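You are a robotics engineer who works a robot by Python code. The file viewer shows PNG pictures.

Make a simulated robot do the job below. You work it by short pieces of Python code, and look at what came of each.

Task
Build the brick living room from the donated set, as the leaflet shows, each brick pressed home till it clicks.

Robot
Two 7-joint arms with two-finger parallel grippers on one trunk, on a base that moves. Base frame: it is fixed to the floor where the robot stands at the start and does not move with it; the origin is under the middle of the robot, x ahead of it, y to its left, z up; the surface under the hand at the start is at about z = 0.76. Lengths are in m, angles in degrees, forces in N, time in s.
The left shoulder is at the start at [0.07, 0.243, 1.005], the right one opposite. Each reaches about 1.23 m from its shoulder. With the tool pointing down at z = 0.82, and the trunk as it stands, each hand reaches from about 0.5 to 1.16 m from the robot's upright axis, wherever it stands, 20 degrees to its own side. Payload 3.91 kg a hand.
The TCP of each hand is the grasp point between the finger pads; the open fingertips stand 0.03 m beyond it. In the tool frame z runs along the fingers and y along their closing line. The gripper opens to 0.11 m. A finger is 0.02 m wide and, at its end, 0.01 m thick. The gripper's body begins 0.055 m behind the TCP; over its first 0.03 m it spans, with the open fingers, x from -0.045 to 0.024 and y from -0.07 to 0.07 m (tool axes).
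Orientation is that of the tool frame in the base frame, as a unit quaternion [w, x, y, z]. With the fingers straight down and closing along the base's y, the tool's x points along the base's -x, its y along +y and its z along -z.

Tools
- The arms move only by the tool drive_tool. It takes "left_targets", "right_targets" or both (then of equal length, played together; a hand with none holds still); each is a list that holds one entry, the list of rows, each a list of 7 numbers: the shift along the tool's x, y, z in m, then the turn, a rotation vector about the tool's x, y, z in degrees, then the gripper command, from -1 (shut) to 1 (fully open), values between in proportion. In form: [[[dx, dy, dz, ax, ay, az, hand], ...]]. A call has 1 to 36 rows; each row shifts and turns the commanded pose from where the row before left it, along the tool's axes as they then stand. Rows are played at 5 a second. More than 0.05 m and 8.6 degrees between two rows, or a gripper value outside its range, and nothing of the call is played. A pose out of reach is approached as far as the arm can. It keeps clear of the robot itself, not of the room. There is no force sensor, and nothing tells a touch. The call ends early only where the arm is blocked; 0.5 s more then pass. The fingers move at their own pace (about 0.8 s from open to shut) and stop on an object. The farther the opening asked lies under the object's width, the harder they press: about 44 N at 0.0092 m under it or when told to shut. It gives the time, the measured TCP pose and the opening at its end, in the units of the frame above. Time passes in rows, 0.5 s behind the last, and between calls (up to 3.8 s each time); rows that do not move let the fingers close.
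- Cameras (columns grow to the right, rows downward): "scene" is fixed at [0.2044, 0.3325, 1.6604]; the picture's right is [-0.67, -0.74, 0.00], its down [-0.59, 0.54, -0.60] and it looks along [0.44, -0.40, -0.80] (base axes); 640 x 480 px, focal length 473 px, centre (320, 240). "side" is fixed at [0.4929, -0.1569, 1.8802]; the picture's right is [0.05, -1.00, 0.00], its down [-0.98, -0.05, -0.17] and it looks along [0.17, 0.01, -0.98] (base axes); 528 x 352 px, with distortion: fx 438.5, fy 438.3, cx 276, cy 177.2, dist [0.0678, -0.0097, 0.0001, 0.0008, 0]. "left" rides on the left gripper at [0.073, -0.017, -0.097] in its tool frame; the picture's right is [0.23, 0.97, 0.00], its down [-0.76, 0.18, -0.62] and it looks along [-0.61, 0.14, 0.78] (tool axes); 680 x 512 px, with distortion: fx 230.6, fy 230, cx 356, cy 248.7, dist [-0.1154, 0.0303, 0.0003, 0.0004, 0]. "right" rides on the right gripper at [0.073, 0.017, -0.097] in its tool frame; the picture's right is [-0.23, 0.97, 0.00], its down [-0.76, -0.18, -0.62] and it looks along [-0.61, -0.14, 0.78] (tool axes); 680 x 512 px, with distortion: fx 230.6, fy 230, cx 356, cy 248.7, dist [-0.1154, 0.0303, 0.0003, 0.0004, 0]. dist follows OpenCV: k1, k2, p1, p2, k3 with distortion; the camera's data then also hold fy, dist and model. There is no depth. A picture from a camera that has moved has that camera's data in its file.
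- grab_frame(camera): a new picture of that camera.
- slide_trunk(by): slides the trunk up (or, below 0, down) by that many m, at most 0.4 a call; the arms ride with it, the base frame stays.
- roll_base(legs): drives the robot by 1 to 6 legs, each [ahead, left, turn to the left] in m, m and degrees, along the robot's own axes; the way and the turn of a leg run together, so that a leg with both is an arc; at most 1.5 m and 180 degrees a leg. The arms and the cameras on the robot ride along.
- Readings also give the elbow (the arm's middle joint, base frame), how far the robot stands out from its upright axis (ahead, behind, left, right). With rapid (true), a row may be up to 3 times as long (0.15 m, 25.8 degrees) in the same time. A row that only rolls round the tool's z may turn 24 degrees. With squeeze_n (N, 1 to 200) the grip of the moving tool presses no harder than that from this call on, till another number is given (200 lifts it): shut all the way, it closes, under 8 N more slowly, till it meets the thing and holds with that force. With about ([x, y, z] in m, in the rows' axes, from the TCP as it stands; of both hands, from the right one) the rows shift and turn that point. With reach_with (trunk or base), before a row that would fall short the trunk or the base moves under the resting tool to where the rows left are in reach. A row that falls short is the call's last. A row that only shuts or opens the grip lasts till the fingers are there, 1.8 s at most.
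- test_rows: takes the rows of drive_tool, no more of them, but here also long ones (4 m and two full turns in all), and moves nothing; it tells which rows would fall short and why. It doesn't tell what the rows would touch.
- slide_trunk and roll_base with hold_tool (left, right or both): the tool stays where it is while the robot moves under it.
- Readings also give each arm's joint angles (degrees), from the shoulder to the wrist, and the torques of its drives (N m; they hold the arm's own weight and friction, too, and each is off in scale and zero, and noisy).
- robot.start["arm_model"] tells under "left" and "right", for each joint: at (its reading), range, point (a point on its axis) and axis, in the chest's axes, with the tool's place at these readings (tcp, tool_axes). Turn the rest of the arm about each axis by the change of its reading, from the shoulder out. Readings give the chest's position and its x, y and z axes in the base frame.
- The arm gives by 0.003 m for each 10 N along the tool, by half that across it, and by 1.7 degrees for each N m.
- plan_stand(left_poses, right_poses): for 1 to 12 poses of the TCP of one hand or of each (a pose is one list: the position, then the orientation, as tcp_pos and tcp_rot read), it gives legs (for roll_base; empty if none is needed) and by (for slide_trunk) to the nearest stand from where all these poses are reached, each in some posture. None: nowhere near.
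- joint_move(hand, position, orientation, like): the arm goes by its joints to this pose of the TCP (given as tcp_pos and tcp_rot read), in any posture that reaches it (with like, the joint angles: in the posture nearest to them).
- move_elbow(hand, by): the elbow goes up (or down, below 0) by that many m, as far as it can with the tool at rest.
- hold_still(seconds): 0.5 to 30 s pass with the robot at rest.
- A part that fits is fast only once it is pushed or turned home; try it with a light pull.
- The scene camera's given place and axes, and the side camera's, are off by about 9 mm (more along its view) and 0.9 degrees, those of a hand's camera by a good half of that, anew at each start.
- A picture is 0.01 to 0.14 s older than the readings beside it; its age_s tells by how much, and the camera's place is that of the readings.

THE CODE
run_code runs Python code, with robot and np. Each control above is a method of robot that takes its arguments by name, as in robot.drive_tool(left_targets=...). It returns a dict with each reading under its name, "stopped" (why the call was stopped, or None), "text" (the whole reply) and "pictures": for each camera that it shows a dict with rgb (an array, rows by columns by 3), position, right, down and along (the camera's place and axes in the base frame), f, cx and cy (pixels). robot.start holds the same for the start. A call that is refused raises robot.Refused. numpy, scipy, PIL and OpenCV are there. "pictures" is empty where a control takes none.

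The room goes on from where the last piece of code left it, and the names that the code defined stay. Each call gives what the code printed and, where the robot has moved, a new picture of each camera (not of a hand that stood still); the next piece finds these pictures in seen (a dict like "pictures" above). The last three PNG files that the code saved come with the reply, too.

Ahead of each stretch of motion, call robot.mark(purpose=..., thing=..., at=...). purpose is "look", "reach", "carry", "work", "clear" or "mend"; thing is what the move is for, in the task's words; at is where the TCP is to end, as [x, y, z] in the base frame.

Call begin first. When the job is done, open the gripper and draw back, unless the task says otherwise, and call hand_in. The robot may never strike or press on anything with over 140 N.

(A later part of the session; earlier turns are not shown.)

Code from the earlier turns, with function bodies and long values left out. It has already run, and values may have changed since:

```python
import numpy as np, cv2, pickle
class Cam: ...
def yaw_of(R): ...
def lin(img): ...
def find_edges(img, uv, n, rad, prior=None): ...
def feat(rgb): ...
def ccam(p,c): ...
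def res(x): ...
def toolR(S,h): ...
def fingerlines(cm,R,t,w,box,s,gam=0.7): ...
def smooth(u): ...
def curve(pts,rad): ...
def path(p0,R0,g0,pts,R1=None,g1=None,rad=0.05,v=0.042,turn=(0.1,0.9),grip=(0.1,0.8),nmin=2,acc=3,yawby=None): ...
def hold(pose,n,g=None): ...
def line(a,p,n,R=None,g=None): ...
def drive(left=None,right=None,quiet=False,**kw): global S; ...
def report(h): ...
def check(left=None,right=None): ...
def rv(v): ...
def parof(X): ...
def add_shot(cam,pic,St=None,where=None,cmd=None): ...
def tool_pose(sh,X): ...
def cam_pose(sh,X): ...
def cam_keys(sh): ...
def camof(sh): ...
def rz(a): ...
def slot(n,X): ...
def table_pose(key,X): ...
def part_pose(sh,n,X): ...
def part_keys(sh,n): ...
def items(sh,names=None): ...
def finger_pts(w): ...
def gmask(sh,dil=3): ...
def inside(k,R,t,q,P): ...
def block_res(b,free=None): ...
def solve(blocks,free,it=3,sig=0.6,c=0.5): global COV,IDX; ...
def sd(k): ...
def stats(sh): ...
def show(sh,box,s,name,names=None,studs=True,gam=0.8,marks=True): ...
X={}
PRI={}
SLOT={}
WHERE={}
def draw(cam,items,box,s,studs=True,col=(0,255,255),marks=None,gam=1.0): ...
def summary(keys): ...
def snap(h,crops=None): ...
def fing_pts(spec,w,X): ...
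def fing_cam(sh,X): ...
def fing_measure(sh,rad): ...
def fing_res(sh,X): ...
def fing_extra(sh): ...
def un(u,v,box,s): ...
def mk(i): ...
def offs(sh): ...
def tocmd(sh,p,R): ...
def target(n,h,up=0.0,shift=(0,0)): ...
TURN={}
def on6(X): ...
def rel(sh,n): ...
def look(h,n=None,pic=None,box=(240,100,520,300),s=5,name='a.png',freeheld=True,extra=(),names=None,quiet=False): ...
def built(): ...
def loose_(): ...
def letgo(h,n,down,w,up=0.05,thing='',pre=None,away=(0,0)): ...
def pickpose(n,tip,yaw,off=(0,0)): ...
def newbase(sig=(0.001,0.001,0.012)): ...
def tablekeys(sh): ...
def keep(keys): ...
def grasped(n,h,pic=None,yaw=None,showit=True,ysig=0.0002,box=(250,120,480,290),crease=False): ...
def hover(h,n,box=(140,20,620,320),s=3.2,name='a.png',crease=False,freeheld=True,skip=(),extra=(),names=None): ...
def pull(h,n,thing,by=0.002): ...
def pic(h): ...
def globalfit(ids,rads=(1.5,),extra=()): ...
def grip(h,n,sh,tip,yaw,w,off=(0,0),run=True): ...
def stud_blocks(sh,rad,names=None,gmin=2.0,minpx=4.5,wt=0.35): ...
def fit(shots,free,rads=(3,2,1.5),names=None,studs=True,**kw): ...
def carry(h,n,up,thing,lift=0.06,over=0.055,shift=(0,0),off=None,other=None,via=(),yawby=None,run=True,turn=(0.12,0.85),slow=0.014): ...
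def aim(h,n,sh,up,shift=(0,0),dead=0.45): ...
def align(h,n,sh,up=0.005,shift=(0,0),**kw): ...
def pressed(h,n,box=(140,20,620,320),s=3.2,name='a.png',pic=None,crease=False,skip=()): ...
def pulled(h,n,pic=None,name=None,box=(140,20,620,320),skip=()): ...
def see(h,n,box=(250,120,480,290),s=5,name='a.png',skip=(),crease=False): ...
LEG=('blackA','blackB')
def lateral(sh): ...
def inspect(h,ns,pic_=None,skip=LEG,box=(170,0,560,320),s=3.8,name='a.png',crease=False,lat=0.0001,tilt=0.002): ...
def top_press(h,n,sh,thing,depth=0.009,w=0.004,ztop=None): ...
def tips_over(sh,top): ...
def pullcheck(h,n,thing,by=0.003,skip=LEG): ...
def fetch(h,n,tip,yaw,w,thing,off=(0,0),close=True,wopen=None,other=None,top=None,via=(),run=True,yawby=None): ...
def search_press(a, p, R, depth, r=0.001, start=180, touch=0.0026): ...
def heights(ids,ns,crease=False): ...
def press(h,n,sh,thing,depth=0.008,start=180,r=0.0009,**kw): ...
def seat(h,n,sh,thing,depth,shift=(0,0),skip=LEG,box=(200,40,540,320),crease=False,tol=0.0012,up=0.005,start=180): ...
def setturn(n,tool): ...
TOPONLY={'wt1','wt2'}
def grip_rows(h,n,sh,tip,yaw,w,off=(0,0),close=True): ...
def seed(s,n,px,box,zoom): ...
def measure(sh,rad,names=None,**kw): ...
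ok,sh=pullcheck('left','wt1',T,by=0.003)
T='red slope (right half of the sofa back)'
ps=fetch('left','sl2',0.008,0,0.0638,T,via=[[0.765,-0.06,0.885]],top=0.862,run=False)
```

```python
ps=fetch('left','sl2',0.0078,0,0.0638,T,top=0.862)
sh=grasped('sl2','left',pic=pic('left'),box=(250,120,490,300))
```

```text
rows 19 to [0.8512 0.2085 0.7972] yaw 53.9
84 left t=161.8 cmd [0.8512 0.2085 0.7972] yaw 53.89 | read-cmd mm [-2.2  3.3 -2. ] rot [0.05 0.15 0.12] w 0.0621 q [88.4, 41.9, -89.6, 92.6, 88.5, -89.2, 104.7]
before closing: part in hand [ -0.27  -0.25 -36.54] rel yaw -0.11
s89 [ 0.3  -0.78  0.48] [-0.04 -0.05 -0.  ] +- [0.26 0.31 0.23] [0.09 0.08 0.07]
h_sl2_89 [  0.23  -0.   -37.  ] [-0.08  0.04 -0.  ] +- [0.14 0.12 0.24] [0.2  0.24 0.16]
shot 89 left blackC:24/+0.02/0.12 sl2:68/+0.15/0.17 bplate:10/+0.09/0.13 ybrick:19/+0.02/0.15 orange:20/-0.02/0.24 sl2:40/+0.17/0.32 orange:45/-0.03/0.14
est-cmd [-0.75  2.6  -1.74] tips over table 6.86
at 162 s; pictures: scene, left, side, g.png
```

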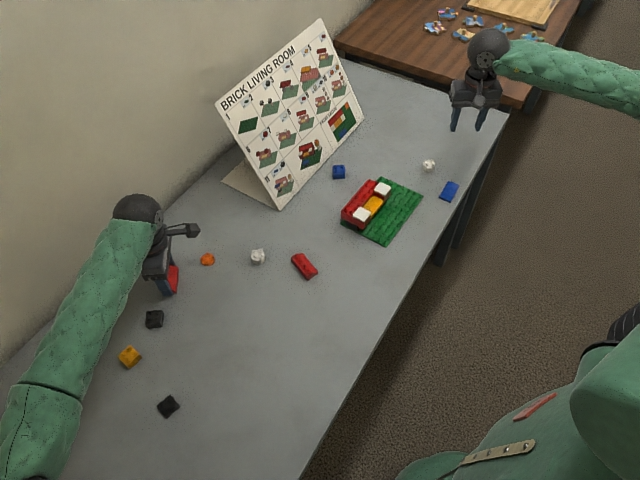

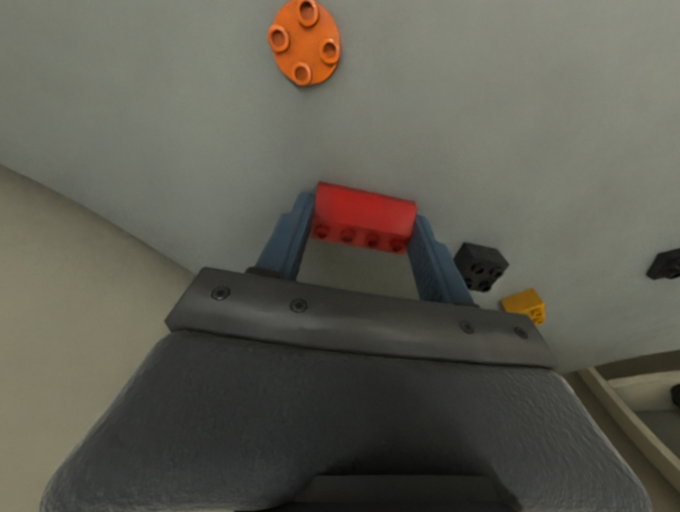

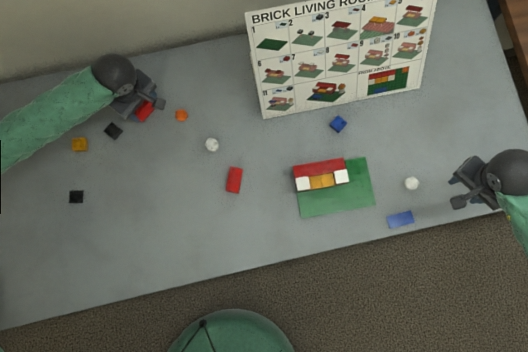

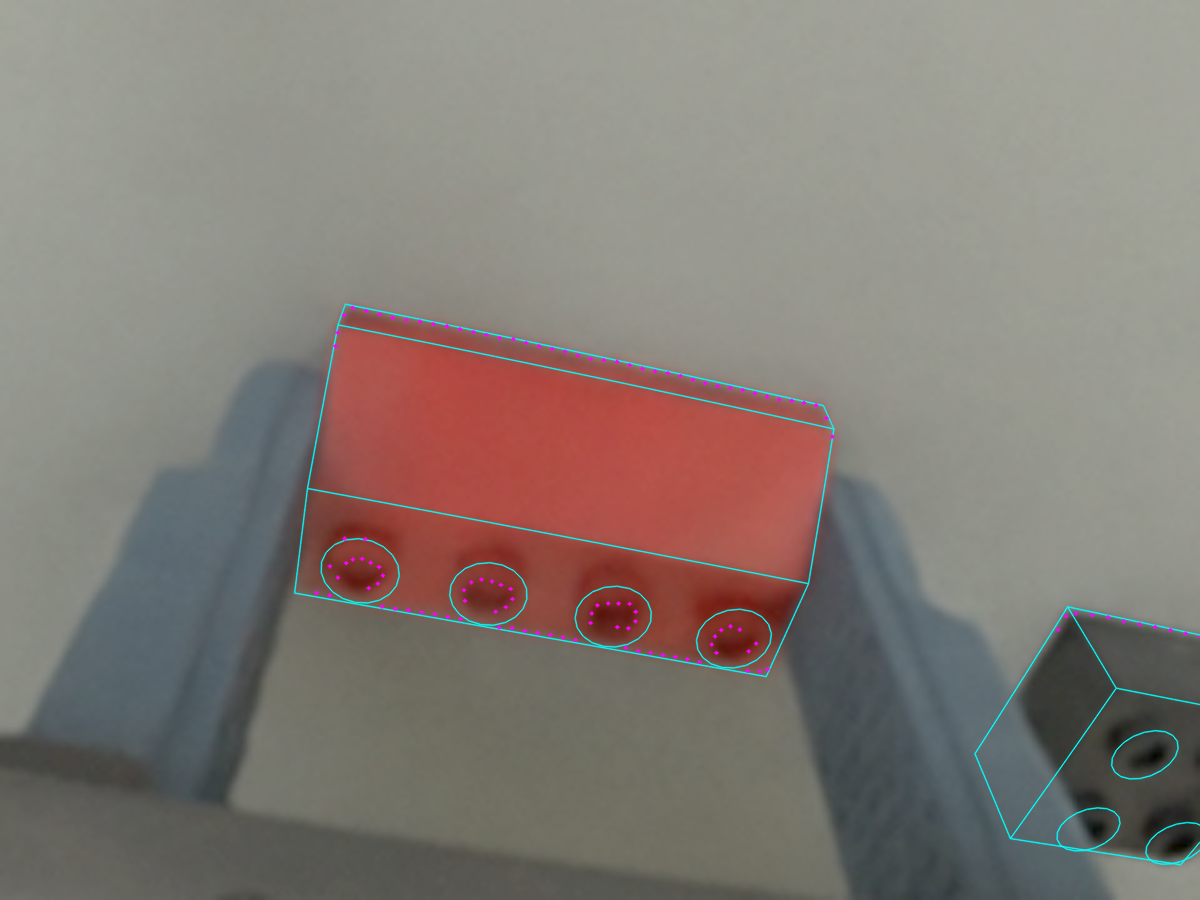

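```python
setturn('sl2',0); print(TURN['sl2'])
ps=carry('left','sl2',0.009,T,lift=0.06,over=0.03,shift=(0.0015,0),via=[[0.765,-0.06,0.886]])
seen['left']=pic('left'); sh=hover('left','sl2',skip=LEG,name=None)
show(sh,(280,130,500,290),6,'a.png',names=['sl2','wt2','wt1','r24a','r24b'],studs=False,gam=0.8)
```

```text
0.0
rows 21 to [ 0.7178 -0.2798  0.8566] yaw 13.3
85 left t=166.5 cmd [ 0.7178 -0.2798  0.8566] yaw 13.32 | read-cmd mm [-1.3  0.4 -2.1] rot [0.24 0.18 0.01] w 0.0621 q [91.5, 1.3, -87.3, 84.4, 90.8, -92.8, 96.5]
s90 [-0.6   0.59 -0.34] [ 0.01 -0.02 -0.06] +- [0.3  0.28 0.08] [0.02 0.05 0.05]
base12 [ 669.3  -288.66] 13.3 +- [0.29 0.27] 0.05
h_sl2_89 [-1.000e-02 -5.000e-02 -3.705e+01] [-0.03  0.03 -0.03] +- [0.24 0.13 0.31] [0.24 0.43 0.19]
shot 90 left base:144/+0.04/0.09 blackC:11/-0.04/0.08 yt1:43/+0.15/0.16 yt2:31/+0.04/0.20 wt1:59/-0.07/0.25 wt2:56/-0.15/0.19 r24b:11/-0.04/0.10 r22a:17/-1.78/1.78 r22b:13/-1.50/1.50 sl1:38/-0.07/0.15 sl2:28/+0.00/0.13 ybrick:7/+0.06/0.17 blue:9/-0.12/0.16 base:608/+0.01/0.42 r24b:31/+0.28/0.36 sl2:47/+0.03/0.29
est-cmd [-1.39  1.68 -2.66] [ 0.26  0.16 -0.04]
sl2 from its seat (back,left,up) mm [ 0.2  -0.36  7.09] turn [ 0.35  0.08 -0.04]
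at 166 s; pictures: scene, left, side, a.png
```

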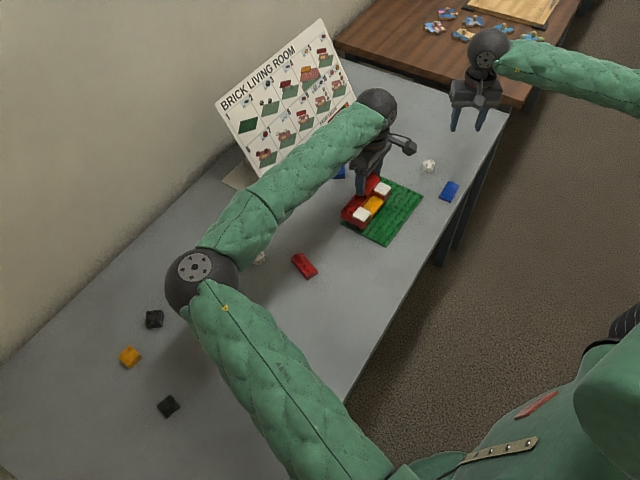

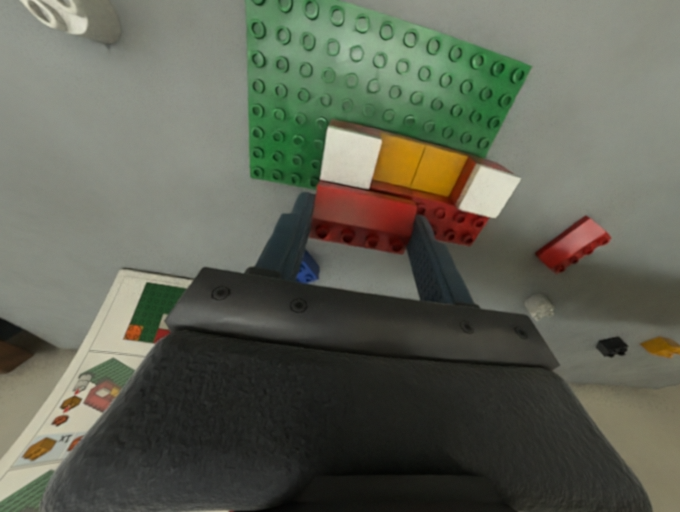

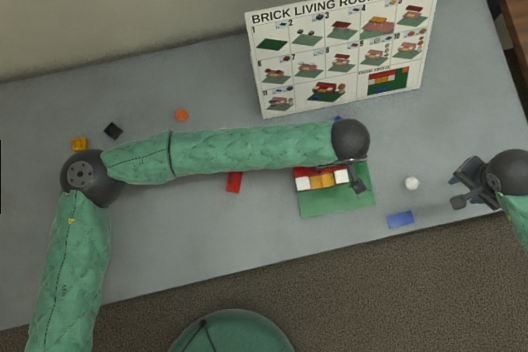

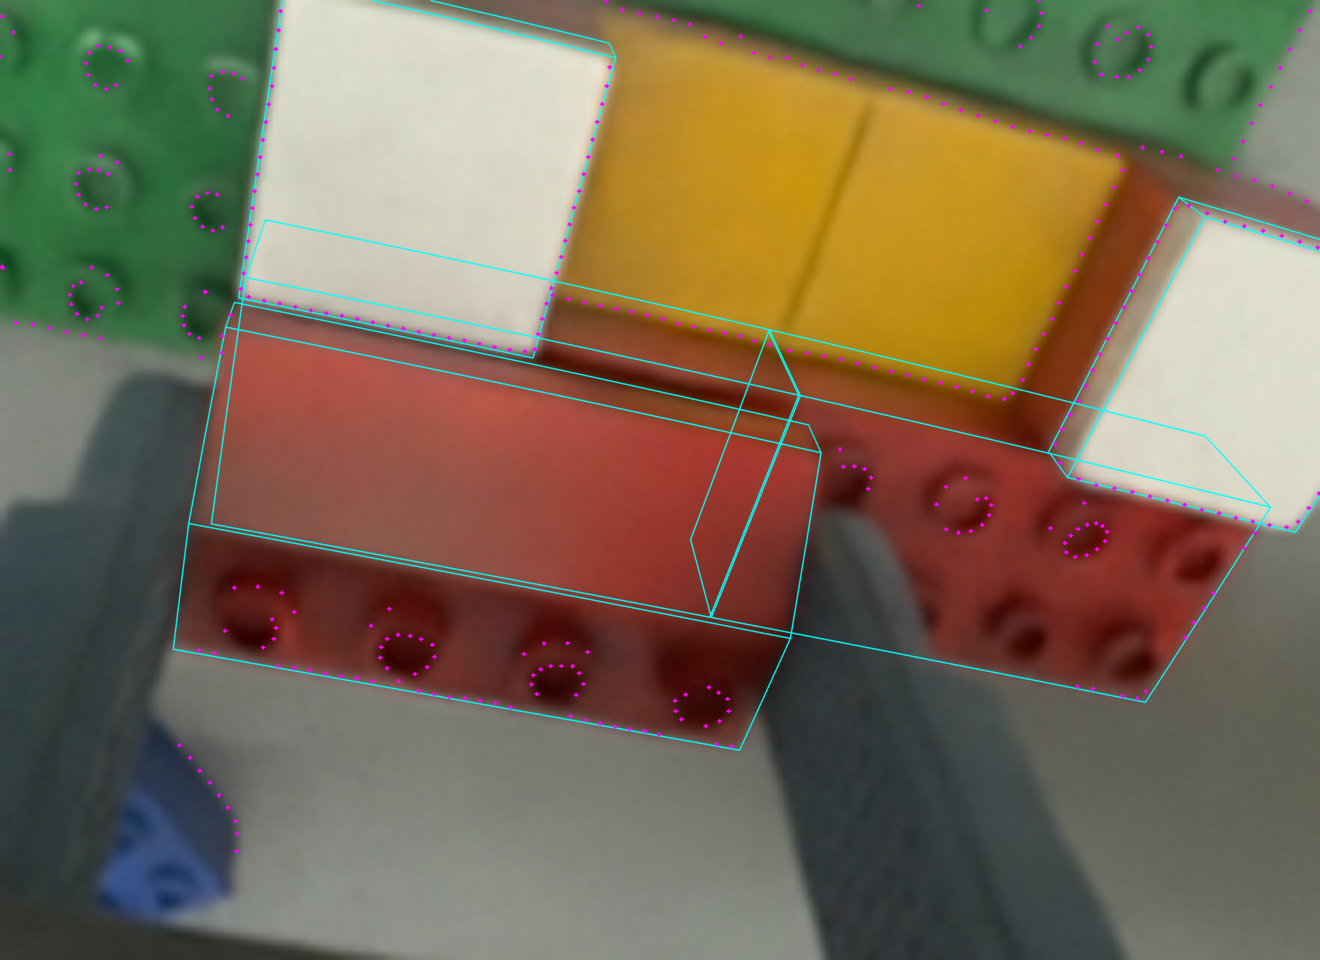

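```python
SK=LEG+('r22a','r22b')
ok,sh=seat('left','sl2',sh,T,0.011,shift=(0.0009,0),up=0.0052,skip=SK,start=180); print(ok)
show(sh,(280,130,500,290),6,'a.png',names=['sl2','wt2','wt1','r24a','r24b'],studs=False,gam=0.8,marks=False)
```

```text
86 left t=167.3 cmd [ 0.7184 -0.2793  0.8547] yaw 13.32 | read-cmd mm [-1.3  2.  -2.3] rot [0.24 0.18 0.01] w 0.0621 q [91.4, 1.4, -87.4, 84.5, 90.7, -92.7, 96.4]
s91 [-0.28 -0.14  0.77] [ 0.03 -0.02 -0.03] +- [0.3  0.28 0.08] [0.03 0.05 0.05]
base12 [ 669.41 -288.62] 13.31 +- [0.29 0.27] 0.05
h_sl2_89 [ 1.000e-02 -5.000e-02 -3.708e+01] [-0.03  0.06 -0.02] +- [0.24 0.13 0.31] [0.24 0.44 0.2 ]
shot 91 left base:144/+0.06/0.12 blackC:11/-0.05/0.09 yt1:43/+0.18/0.18 yt2:31/+0.24/0.29 wt1:59/-0.04/0.19 wt2:66/-0.14/0.18 r24b:11/+0.03/0.10 sl1:38/-0.03/0.09 sl2:28/-0.02/0.14 ybrick:6/+0.06/0.12 blue:9/-0.00/0.06 base:637/+0.03/0.38 r24b:29/+0.31/0.35 sl2:42/+0.10/0.37
est-cmd [-1.38  2.19 -1.97] [ 0.26  0.08 -0.02]
sl2 from its seat (back,left,up) mm [0.98 0.45 5.86] turn [ 0.33  0.03 -0.03]
87 left t=170.0 cmd [ 0.7175 -0.2799  0.8378] yaw 13.32 | read-cmd mm [-1.4  2.3  8.2] rot [0.24 0.18 0.12] w 0.0621 q [90.7, 1.2, -87.5, 84.1, 90.3, -92.6, 96.2]
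[40.41, 1.82, 4.76, -3.77, -0.44, 0.88, 0.01]
h_sl2_89 [ 3.000e-02 -3.000e-02 -3.707e+01] [-0.03  0.03 -0.03] +- [0.24 0.14 0.31] [0.24 0.43 0.2 ]
shot 92 left base:144/+0.09/0.13 yt1:44/+0.02/0.16 yt2:31/+0.10/0.55 wt1:58/-0.04/0.15 wt2:66/-0.12/0.22 r24b:10/+0.12/0.13 sl2:27/-0.01/0.11 base:664/+0.06/0.36 r24b:25/+0.04/0.27 sl2:47/-0.00/0.39
est-cmd [-1.19  2.14  8.45] [0.28 0.04 0.19]
sl2 from its seat (back,left,up) mm [ 0.21 -0.06 -0.56] turn [ 0.34 -0.04  0.17]
True
at 170 s; pictures: scene, left, side, a.png
```

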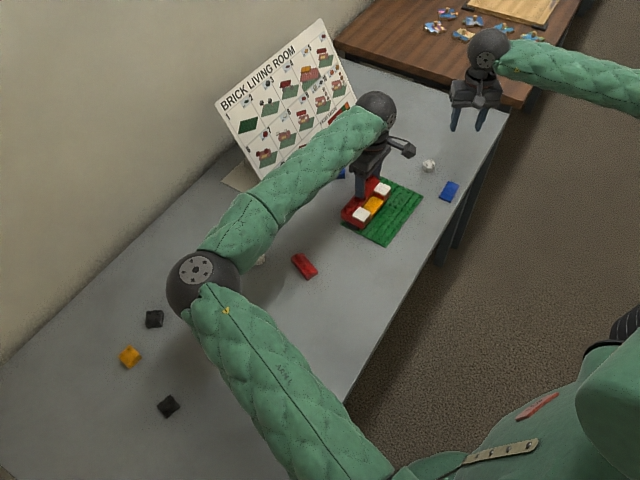

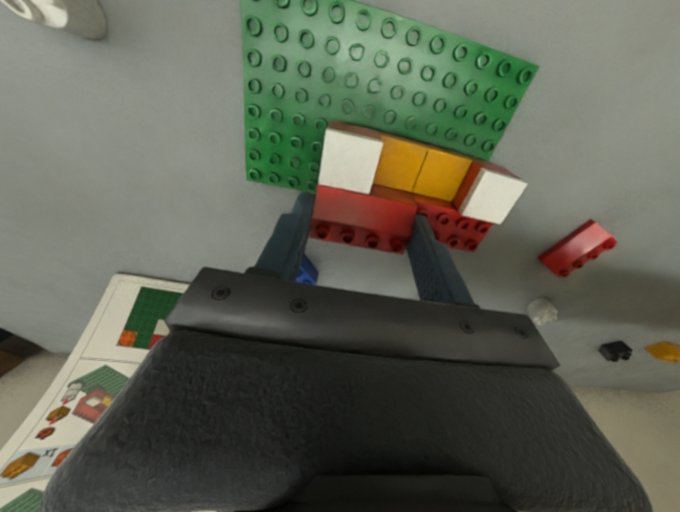

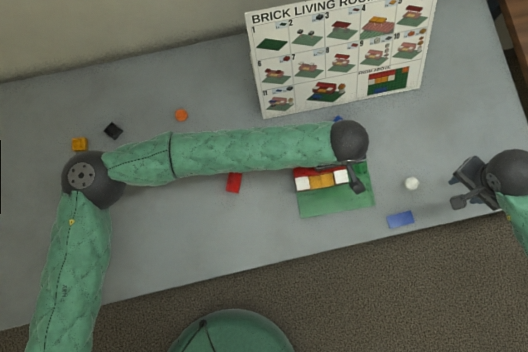

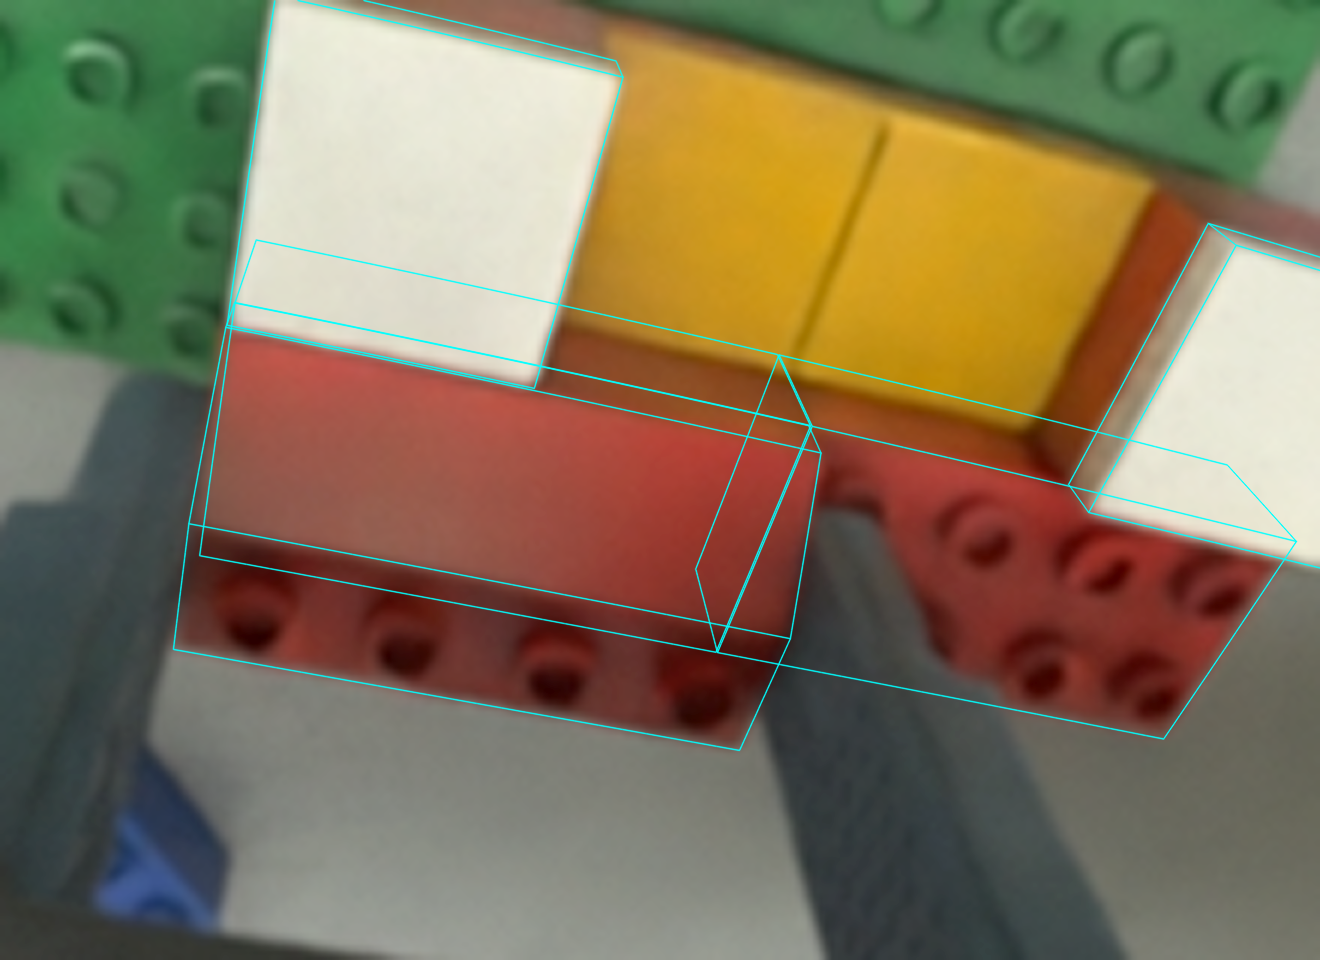

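```python
ok,sh=pullcheck('left','sl2',T,by=0.0025,skip=SK)
```

```text
88 left t=171.0 cmd [ 0.7175 -0.2799  0.8513] yaw 13.32 | read-cmd mm [-1.2  2.2 -2.7] rot [0.25 0.06 0.12] w 0.0621 q [91.6, 1.3, -87.8, 84.6, 90.9, -92.3, 96.5]
shot 93 left base:144/+0.10/0.14 yt1:45/+0.11/0.21 yt2:32/+0.29/0.48 wt1:59/-0.08/0.17 wt2:70/-0.15/0.23 r24b:10/+0.15/0.19 sl2:27/+0.02/0.17 base:661/+0.02/0.37 r24b:25/+0.11/0.27 sl2:47/+0.09/0.50
sl2 from its seat (back,left,up) mm [ 0.16 -0.   -0.47] turn [ 0.23 -0.02  0.16]
hand rose over the table by 2.12 +- 0.29 mm, over the model by 0.11 mm
HOLDS
at 171 s; pictures: scene, side
```

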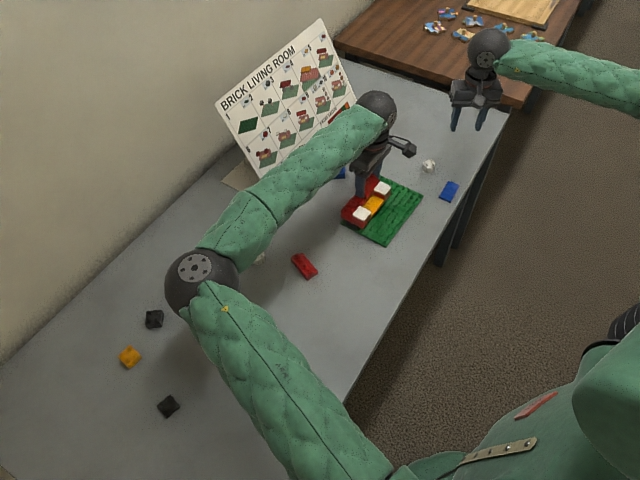

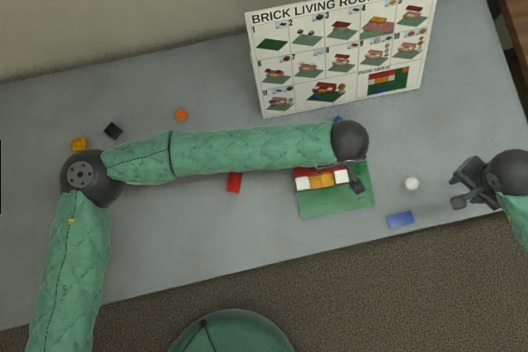

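```python
letgo('left','sl2',sh['lift'],0.076,thing=T,up=0.036); newbase()
si=inspect('left',['sl2'],pic('left'),skip=SK,box=(270,100,520,290),s=5)
T='red slope (left half of the sofa back)'
ps=fetch('left','sl1',0.012,-90,0.032,T,off=(0,-0.0123),close=False,wopen=0.052,top=0.868,via=[[0.70,-0.16,0.888]])
seen['left']=pic('left'); sh=see('left','sl1',box=(250,120,490,300),name='b.png',skip=SK)
```

```text
89 left t=172.6 cmd [ 0.7175 -0.2799  0.8852] yaw 13.32 | read-cmd mm [-1.3  1.  -2. ] rot [0.25 0.06 0.01] w 0.0763 q [93.1, 1.1, -86.0, 83.9, 92.3, -94.4, 96.3]
s94 [-0.67 -0.01  0.34] [ 0.04 -0.08 -0.03] +- [0.37 0.34 0.1 ] [0.03 0.06 0.05]
base13 [ 669.34 -288.64] 13.13 +- [0.34 0.32] 0.06
d_sl2_94 [-0.   -0.02 -0.25] [0.   0.   0.01] +- [0.1  0.08 0.25] [0.11 0.11 0.11]
shot 94 left base:150/+0.02/0.11 blackC:11/-0.07/0.08 yt1:37/+0.02/0.11 yt2:27/-0.02/0.12 wt1:53/-0.06/0.23 wt2:64/-0.11/0.33 r24b:19/+0.17/0.18 sl1:32/+0.02/0.12 sl2:52/-0.02/0.13 ybrick:8/+0.01/0.12 blue:25/+0.10/0.17 base:449/-0.28/0.69 r24b:27/+0.36/0.36 sl2:45/+0.32/0.42
est-cmd [-1.08  0.76 -2.36]
rows 13 to [ 0.6864 -0.0386  0.8014] yaw -7.3
90 left t=175.4 cmd [ 0.6864 -0.0386  0.8014] yaw -7.33 | read-cmd mm [-2.   1.4 -2.9] rot [ 0.14  0.34 -0.12] w 0.0522 q [87.8, 27.1, -88.9, 108.8, 87.9, -90.7, 74.3]
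s95 [-0.33  0.06  0.59] [-0.01 -0.07  0.03] +- [0.26 0.34 0.15] [0.04 0.07 0.05]
sl1 [673.58 -34.75] 82.88 +- [0.27 0.34] 0.17
shot 95 left base:51/-0.02/0.12 blackC:19/+0.07/0.14 redplate:32/-0.14/0.25 wt1:22/+0.64/0.65 r24b:17/+0.16/0.16 sl1:104/+0.08/0.13 sl2:3/-0.07/0.07 blue:23/+0.05/0.17 sl1:54/+0.09/0.21
est-cmd [-2.07  2.48 -2.61] part in hand [-10.65  -0.08 -40.23] rel yaw 90.27 tips over table 10.19
at 175 s; pictures: scene, left, side, a.png, b.png
```

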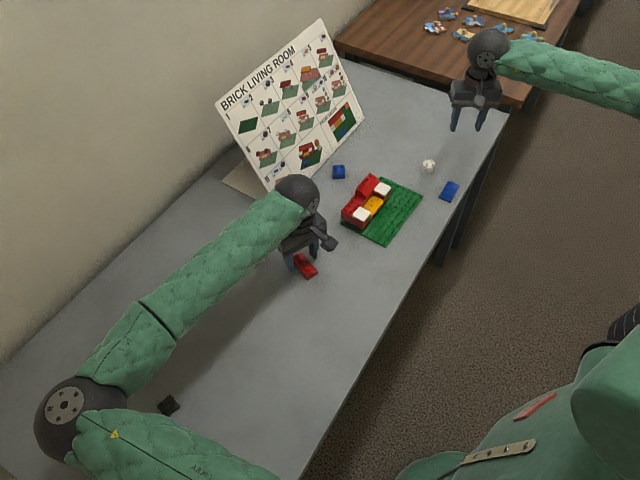

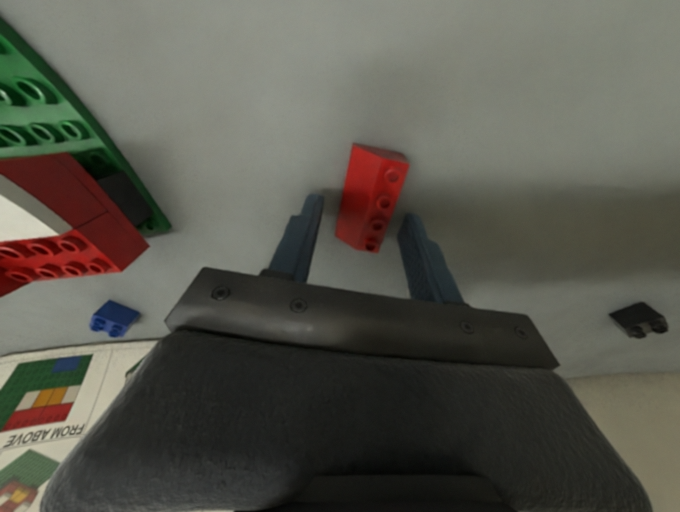

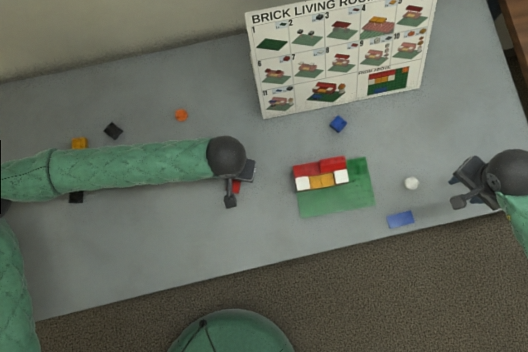

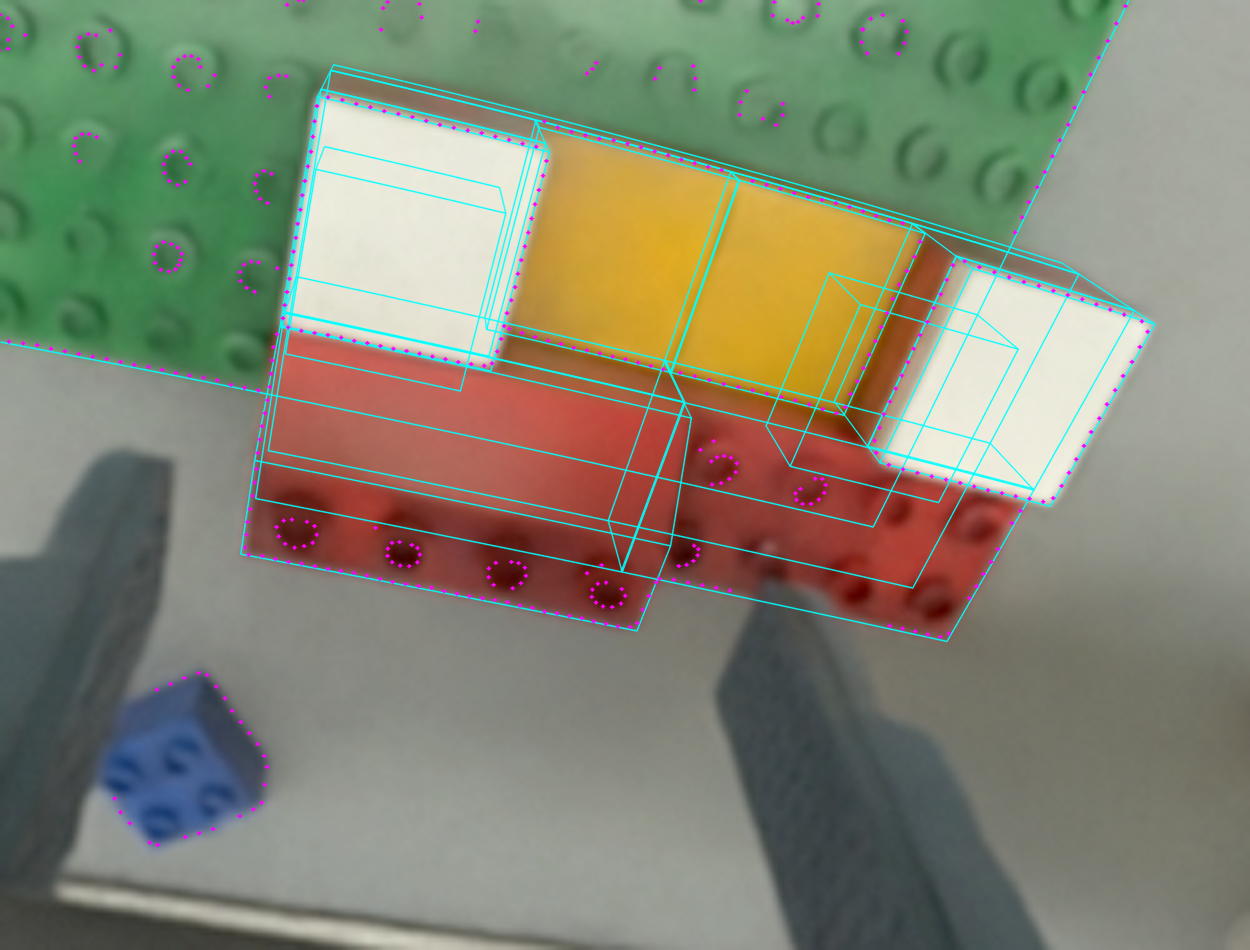

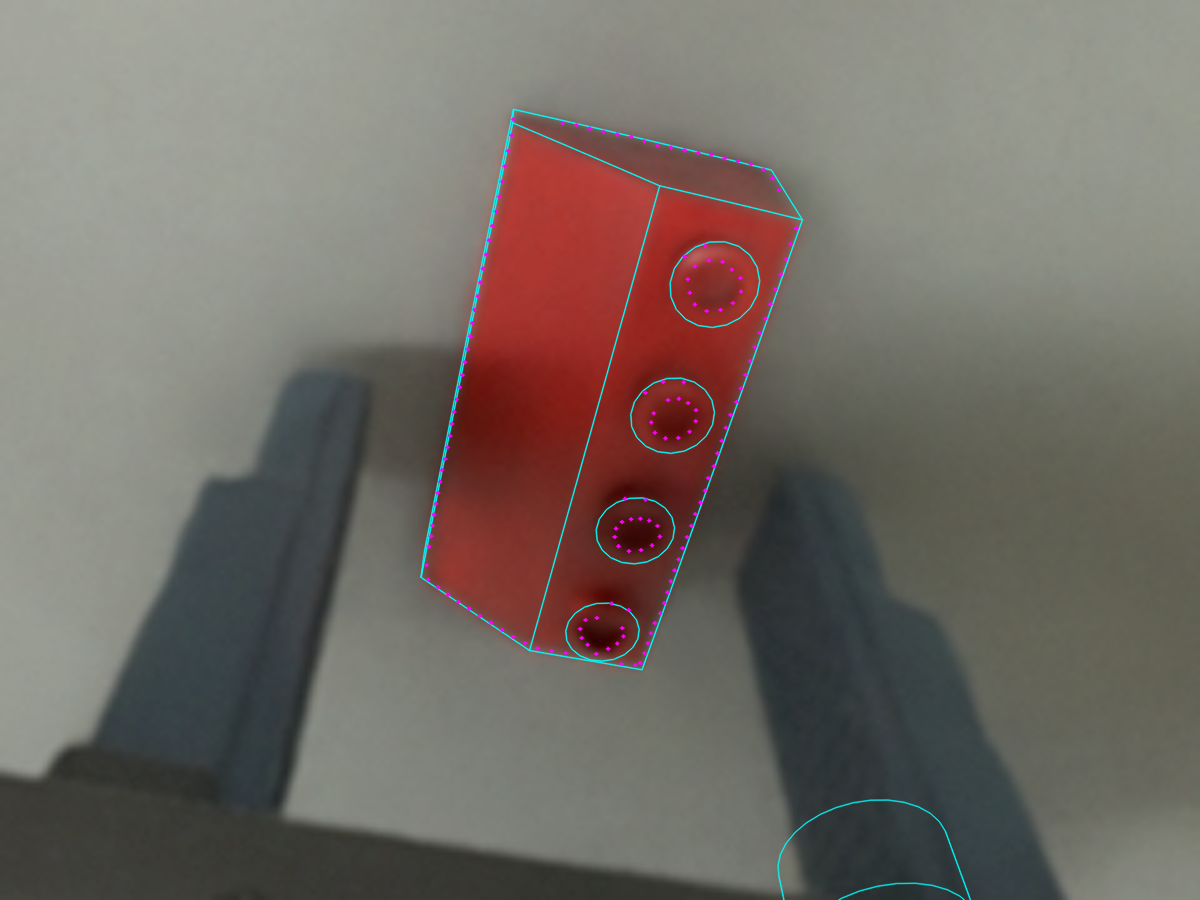

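```python
pl=grip_rows('left','sl1',sh,0.0021,-90,0.034,off=(0,-0.0124))
print(check(left=pl)); drive(left=pl)
sh=grasped('sl1','left',pic=pic('left'),box=(280,120,460,280))
```

```text
True
91 left t=176.7 cmd [ 0.688  -0.0388  0.7933] yaw -7.06 | read-cmd mm [-1.8  2.2 -1.4] rot [0.16 0.2  0.18] w 0.0307 q [87.3, 27.0, -89.1, 108.6, 87.2, -90.2, 74.6]
before closing: part in hand [-13.67   0.73 -33.16] rel yaw -0.27
s96 [ 0.25 -0.   -0.11] [-0.01 -0.1   0.03] +- [0.28 0.39 0.15] [0.04 0.07 0.06]
h_sl1_96 [-13.52   0.04 -33.24] [-0.02  0.17 -0.08] +- [0.17 0.11 0.21] [0.2  0.21 0.19]
shot 96 left base:47/+0.00/0.13 blackA:16/-0.05/0.14 blackC:17/+0.03/0.11 redplate:33/-0.17/0.19 wt1:14/+0.50/0.61 r24b:16/+0.19/0.20 sl1:71/+0.07/0.23 blue:22/+0.07/0.12 sl1:37/+0.16/0.27
est-cmd [-0.98  1.7  -1.49] tips over table 3.22
at 177 s; pictures: scene, left, side, g.png
```

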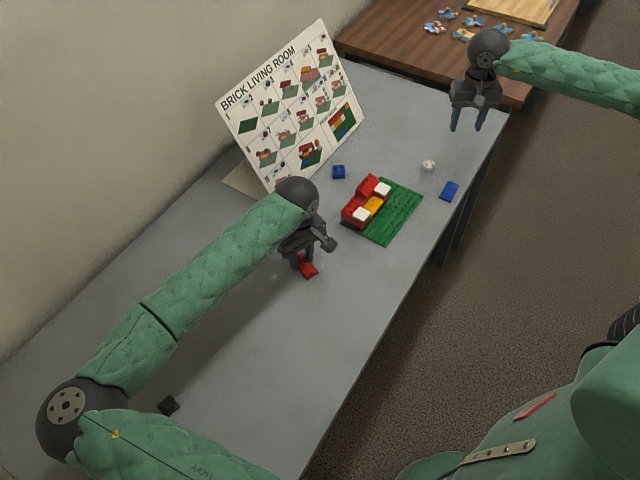

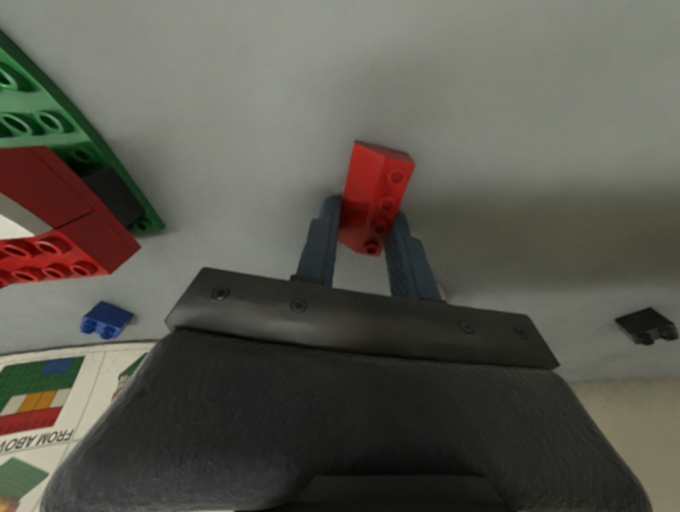

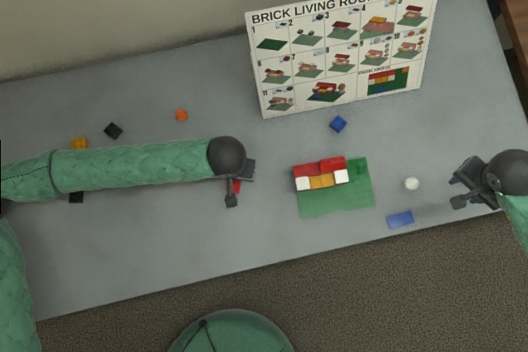

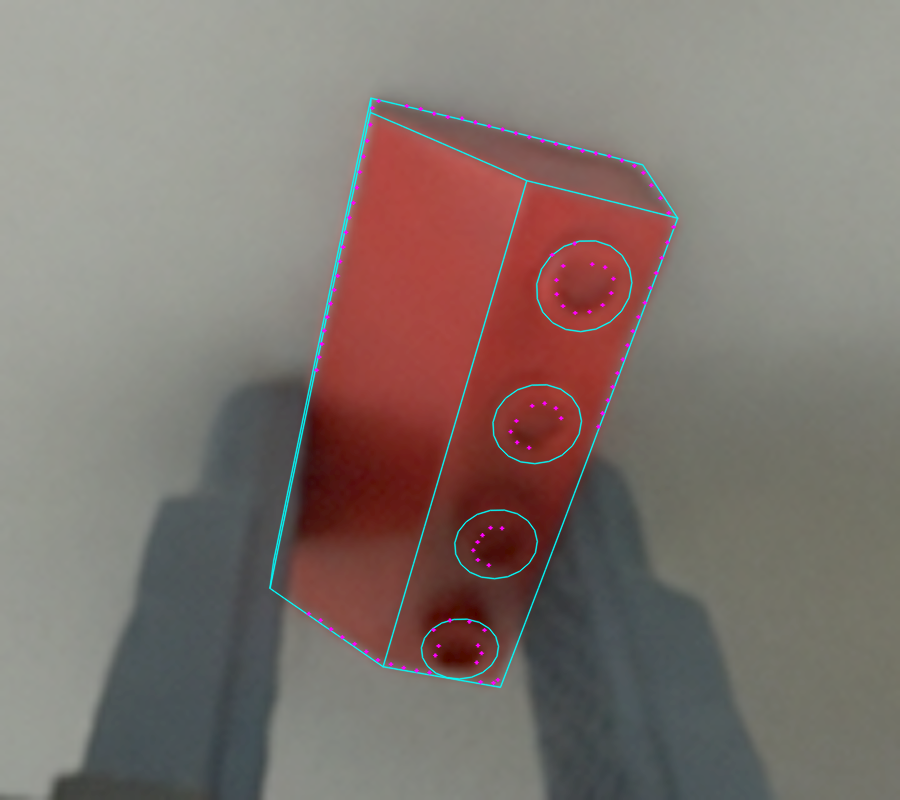

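```python
setturn('sl1',-90); print(TURN['sl1'],WHERE['sl1'])
k=WHERE['sl1'][2]; PRI[k]=(X[k].copy(),np.array([0.0004,0.0002,0.0004,0.012,0.012,0.004]))
ps=carry('left','sl1',0.0105,T,lift=0.06,over=0.028,shift=(0.002,0.0045),off=np.array([-0.001,0.002,-0.0016]))
seen['left']=pic('left'); sh=hover('left','sl1',skip=LEG,name=None)
show(sh,(230,90,480,330),5,'a.png',names=['sl1','sl2','wt2','wt1','r24b','r22b'],studs=False,gam=0.8)
```

```text
0.0 ('held', 'left', 'h_sl1_96', np.float64(90.0))
rows 18 to [ 0.7065 -0.226   0.8552] yaw -77.0
92 left t=180.8 cmd [ 0.7065 -0.226   0.8552] yaw -76.95 | read-cmd mm [-2.2  0.8 -1.4] rot [ 0.25 -0.01  0.03] w 0.0308 q [90.5, 7.1, -86.3, 91.7, 90.1, -93.3, 7.6]
s97 [ 0.93 -0.65 -0.46] [-0.09  0.02  0.03] +- [0.38 0.38 0.26] [0.1  0.08 0.1 ]
base13 [ 668.89 -288.7 ] 12.97 +- [0.36 0.36] 0.1
h_sl1_96 [-13.41  -0.04 -33.4 ] [-0.08  0.2  -0.11] +- [0.2  0.15 0.29] [0.48 0.42 0.19]
shot 97 left base:59/+0.11/0.16 yt1:10/-0.45/0.45 yt2:5/-0.48/0.48 wt1:51/-0.21/0.26 r24b:16/-0.25/0.25 r22b:17/-0.14/0.27 sl1:26/+0.04/0.10 sl2:10/+0.36/0.36 base:118/-0.37/0.81 sl1:46/+0.32/0.53 sl2:28/-0.47/0.56
est-cmd [-0.65  0.22 -2.47] [ 0.07 -0.02  0.03]
sl1 from its seat (back,left,up) mm [2.07 2.4  9.48] turn [ 0.1   0.02 -0.  ]
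at 181 s; pictures: scene, left, side, a.png
```

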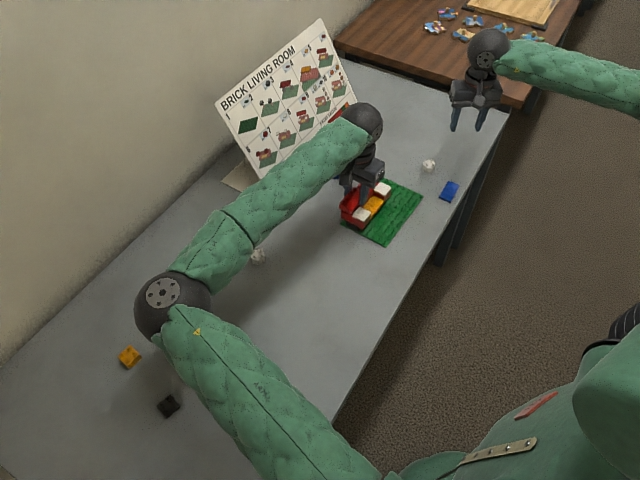

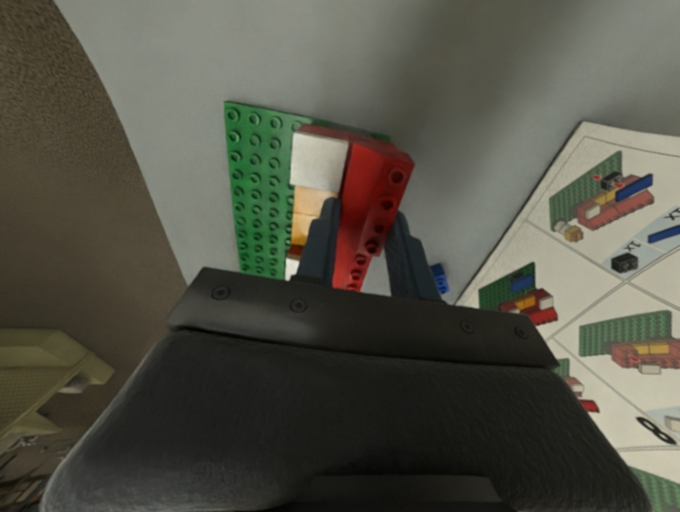

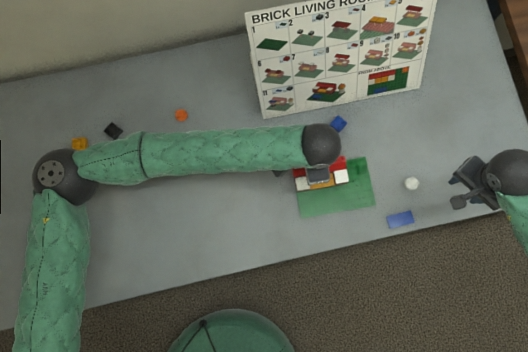

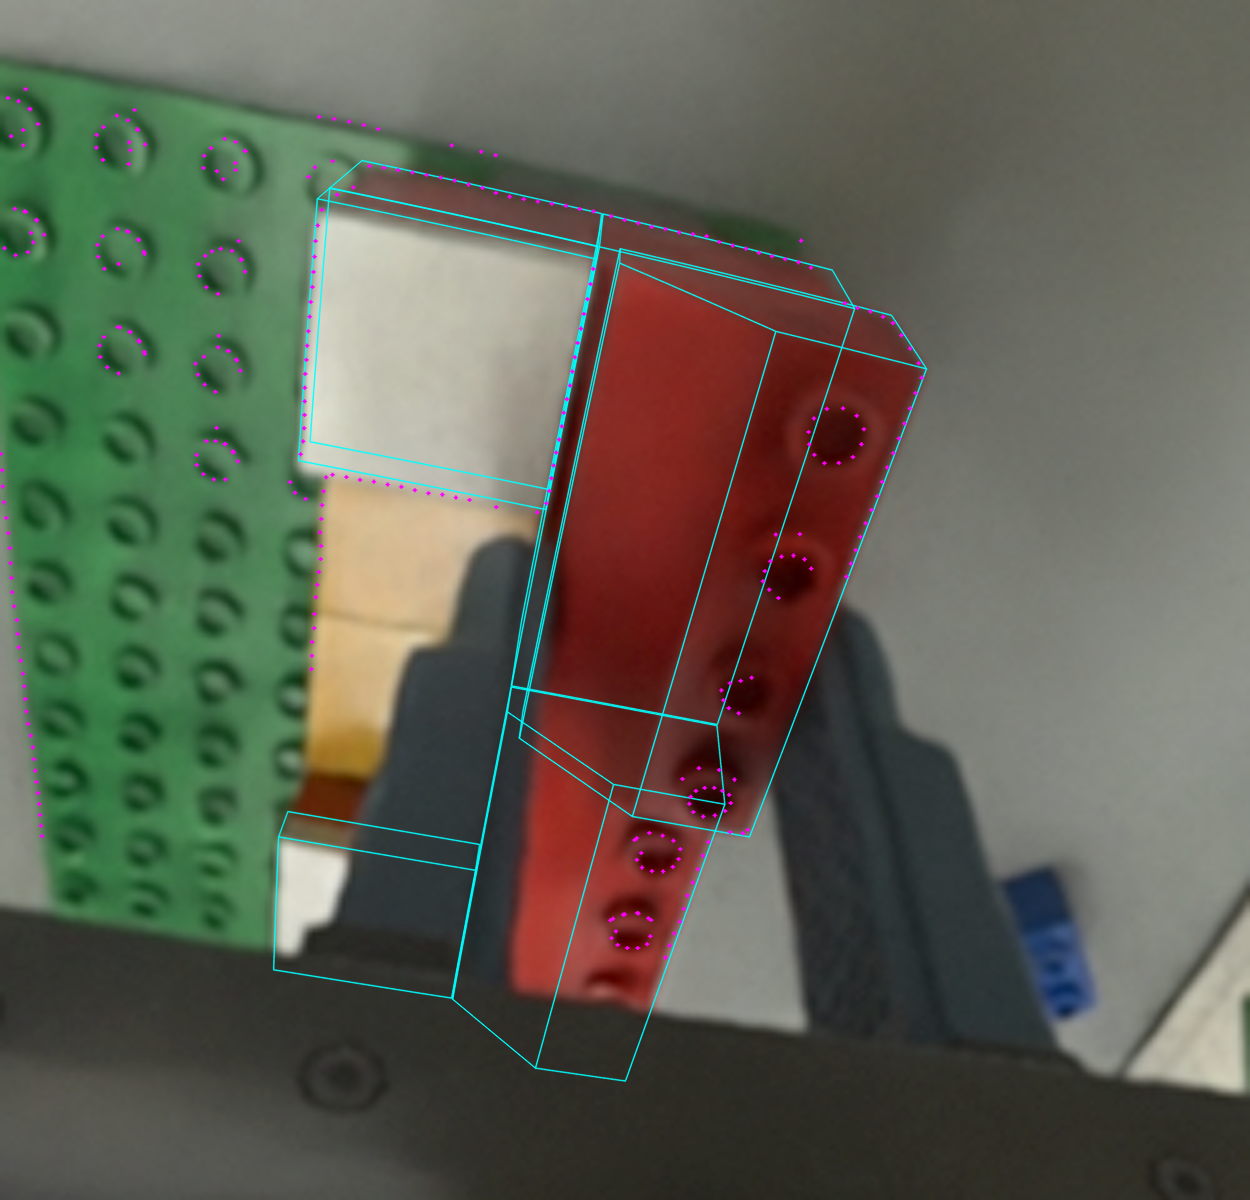

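```python
def refit(sh,n,d,names=None,rads=(2,1.5,1.5),crease=False,free=()):
    sk='s%d'%sh['id']; X[sk]=X[sk]+np.r_[d,0,0,0]
    fit([sh],[sk,WHERE['base'][1],WHERE[n][2]]+list(free),rads=rads,names=names or built()+[n],crease=crease); stats(sh)
    print('est-cmd',np.round(offs(sh)[0]*1e3,2)); summary([sk,WHERE['base'][1],WHERE[n][2]]); sh['rel']=rel(sh,n)
TOPONLY|={'wt1','wt2'}
sk='s%d'%sh['id']; x0=X[sk].copy(); b0=X[WHERE['base'][1]].copy()
for dy in(0.0008,0.0015,0.0022):
    X[sk]=x0.copy(); X[WHERE['base'][1]]=b0.copy(); refit(sh,'sl1',[0,dy,0])
show(sh,(215,90,465,310),5,'a.png',names=['base','sl1','sl2','wt2','wt1','r24b','r22b'],studs=True,gam=0.8)
```

```text
shot 97 left base:72/+0.19/0.21 yt1:10/-0.53/0.53 yt2:5/-0.54/0.54 r24b:19/-0.78/0.84 r22b:18/-0.76/0.83 sl1:26/+0.04/0.10 sl2:10/+0.57/0.57 wt1:74/-0.20/0.30 base:133/-0.53/0.81 sl1:46/+0.32/0.52 sl2:11/-0.13/0.18
est-cmd [-1.    0.59 -2.53]
s97 [ 0.58 -0.28 -0.52] [-0.01  0.   -0.01] +- [0.38 0.37 0.28] [0.09 0.08 0.1 ]
base13 [ 668.74 -288.63] 13.03 +- [0.36 0.36] 0.11
h_sl1_96 [-13.41  -0.04 -33.4 ] [-0.08  0.2  -0.11] +- [0.2  0.15 0.29] [0.48 0.42 0.19]
sl1 from its seat (back,left,up) mm [2.05 2.71 9.44] turn [ 0.16 -0.02 -0.1 ]
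shot 97 left base:91/+0.10/0.23 yt1:10/-0.42/0.42 yt2:5/-0.43/0.43 r22b:4/-0.97/1.09 sl1:27/+0.03/0.11 sl2:10/+0.11/0.11 wt1:69/-0.06/0.22 base:126/+0.03/0.27 sl1:46/+0.32/0.52 sl2:14/+0.82/0.83
est-cmd [-1.1   1.56 -2.01]
s97 [0.48 0.69 0.  ] [-0.04 -0.05  0.01] +- [0.38 0.37 0.26] [0.08 0.08 0.1 ]
base13 [ 668.77 -288.87] 12.95 +- [0.36 0.36] 0.1
h_sl1_96 [-13.41  -0.04 -33.4 ] [-0.08  0.2  -0.11] +- [0.2  0.15 0.29] [0.48 0.42 0.19]
sl1 from its seat (back,left,up) mm [2.13 3.97 9.95] turn [ 0.12 -0.06 -0.  ]
shot 97 left base:92/+0.10/0.22 yt1:10/-0.41/0.41 yt2:5/-0.42/0.42 r22b:3/+0.04/0.20 sl1:27/+0.02/0.11 sl2:10/+0.10/0.10 wt1:69/-0.06/0.22 base:125/+0.05/0.26 sl1:46/+0.32/0.52 sl2:14/+0.81/0.81
est-cmd [-1.1   1.56 -2.  ]
s97 [0.48 0.69 0.01] [-0.04 -0.05  0.01] +- [0.38 0.37 0.26] [0.08 0.08 0.1 ]
base13 [ 668.77 -288.87] 12.96 +- [0.36 0.36] 0.1
h_sl1_96 [-13.41  -0.04 -33.4 ] [-0.08  0.2  -0.11] +- [0.2  0.15 0.29] [0.48 0.42 0.19]
sl1 from its seat (back,left,up) mm [2.13 3.97 9.96] turn [ 0.12 -0.06 -0.01]
at 181 s; pictures: a.png
```

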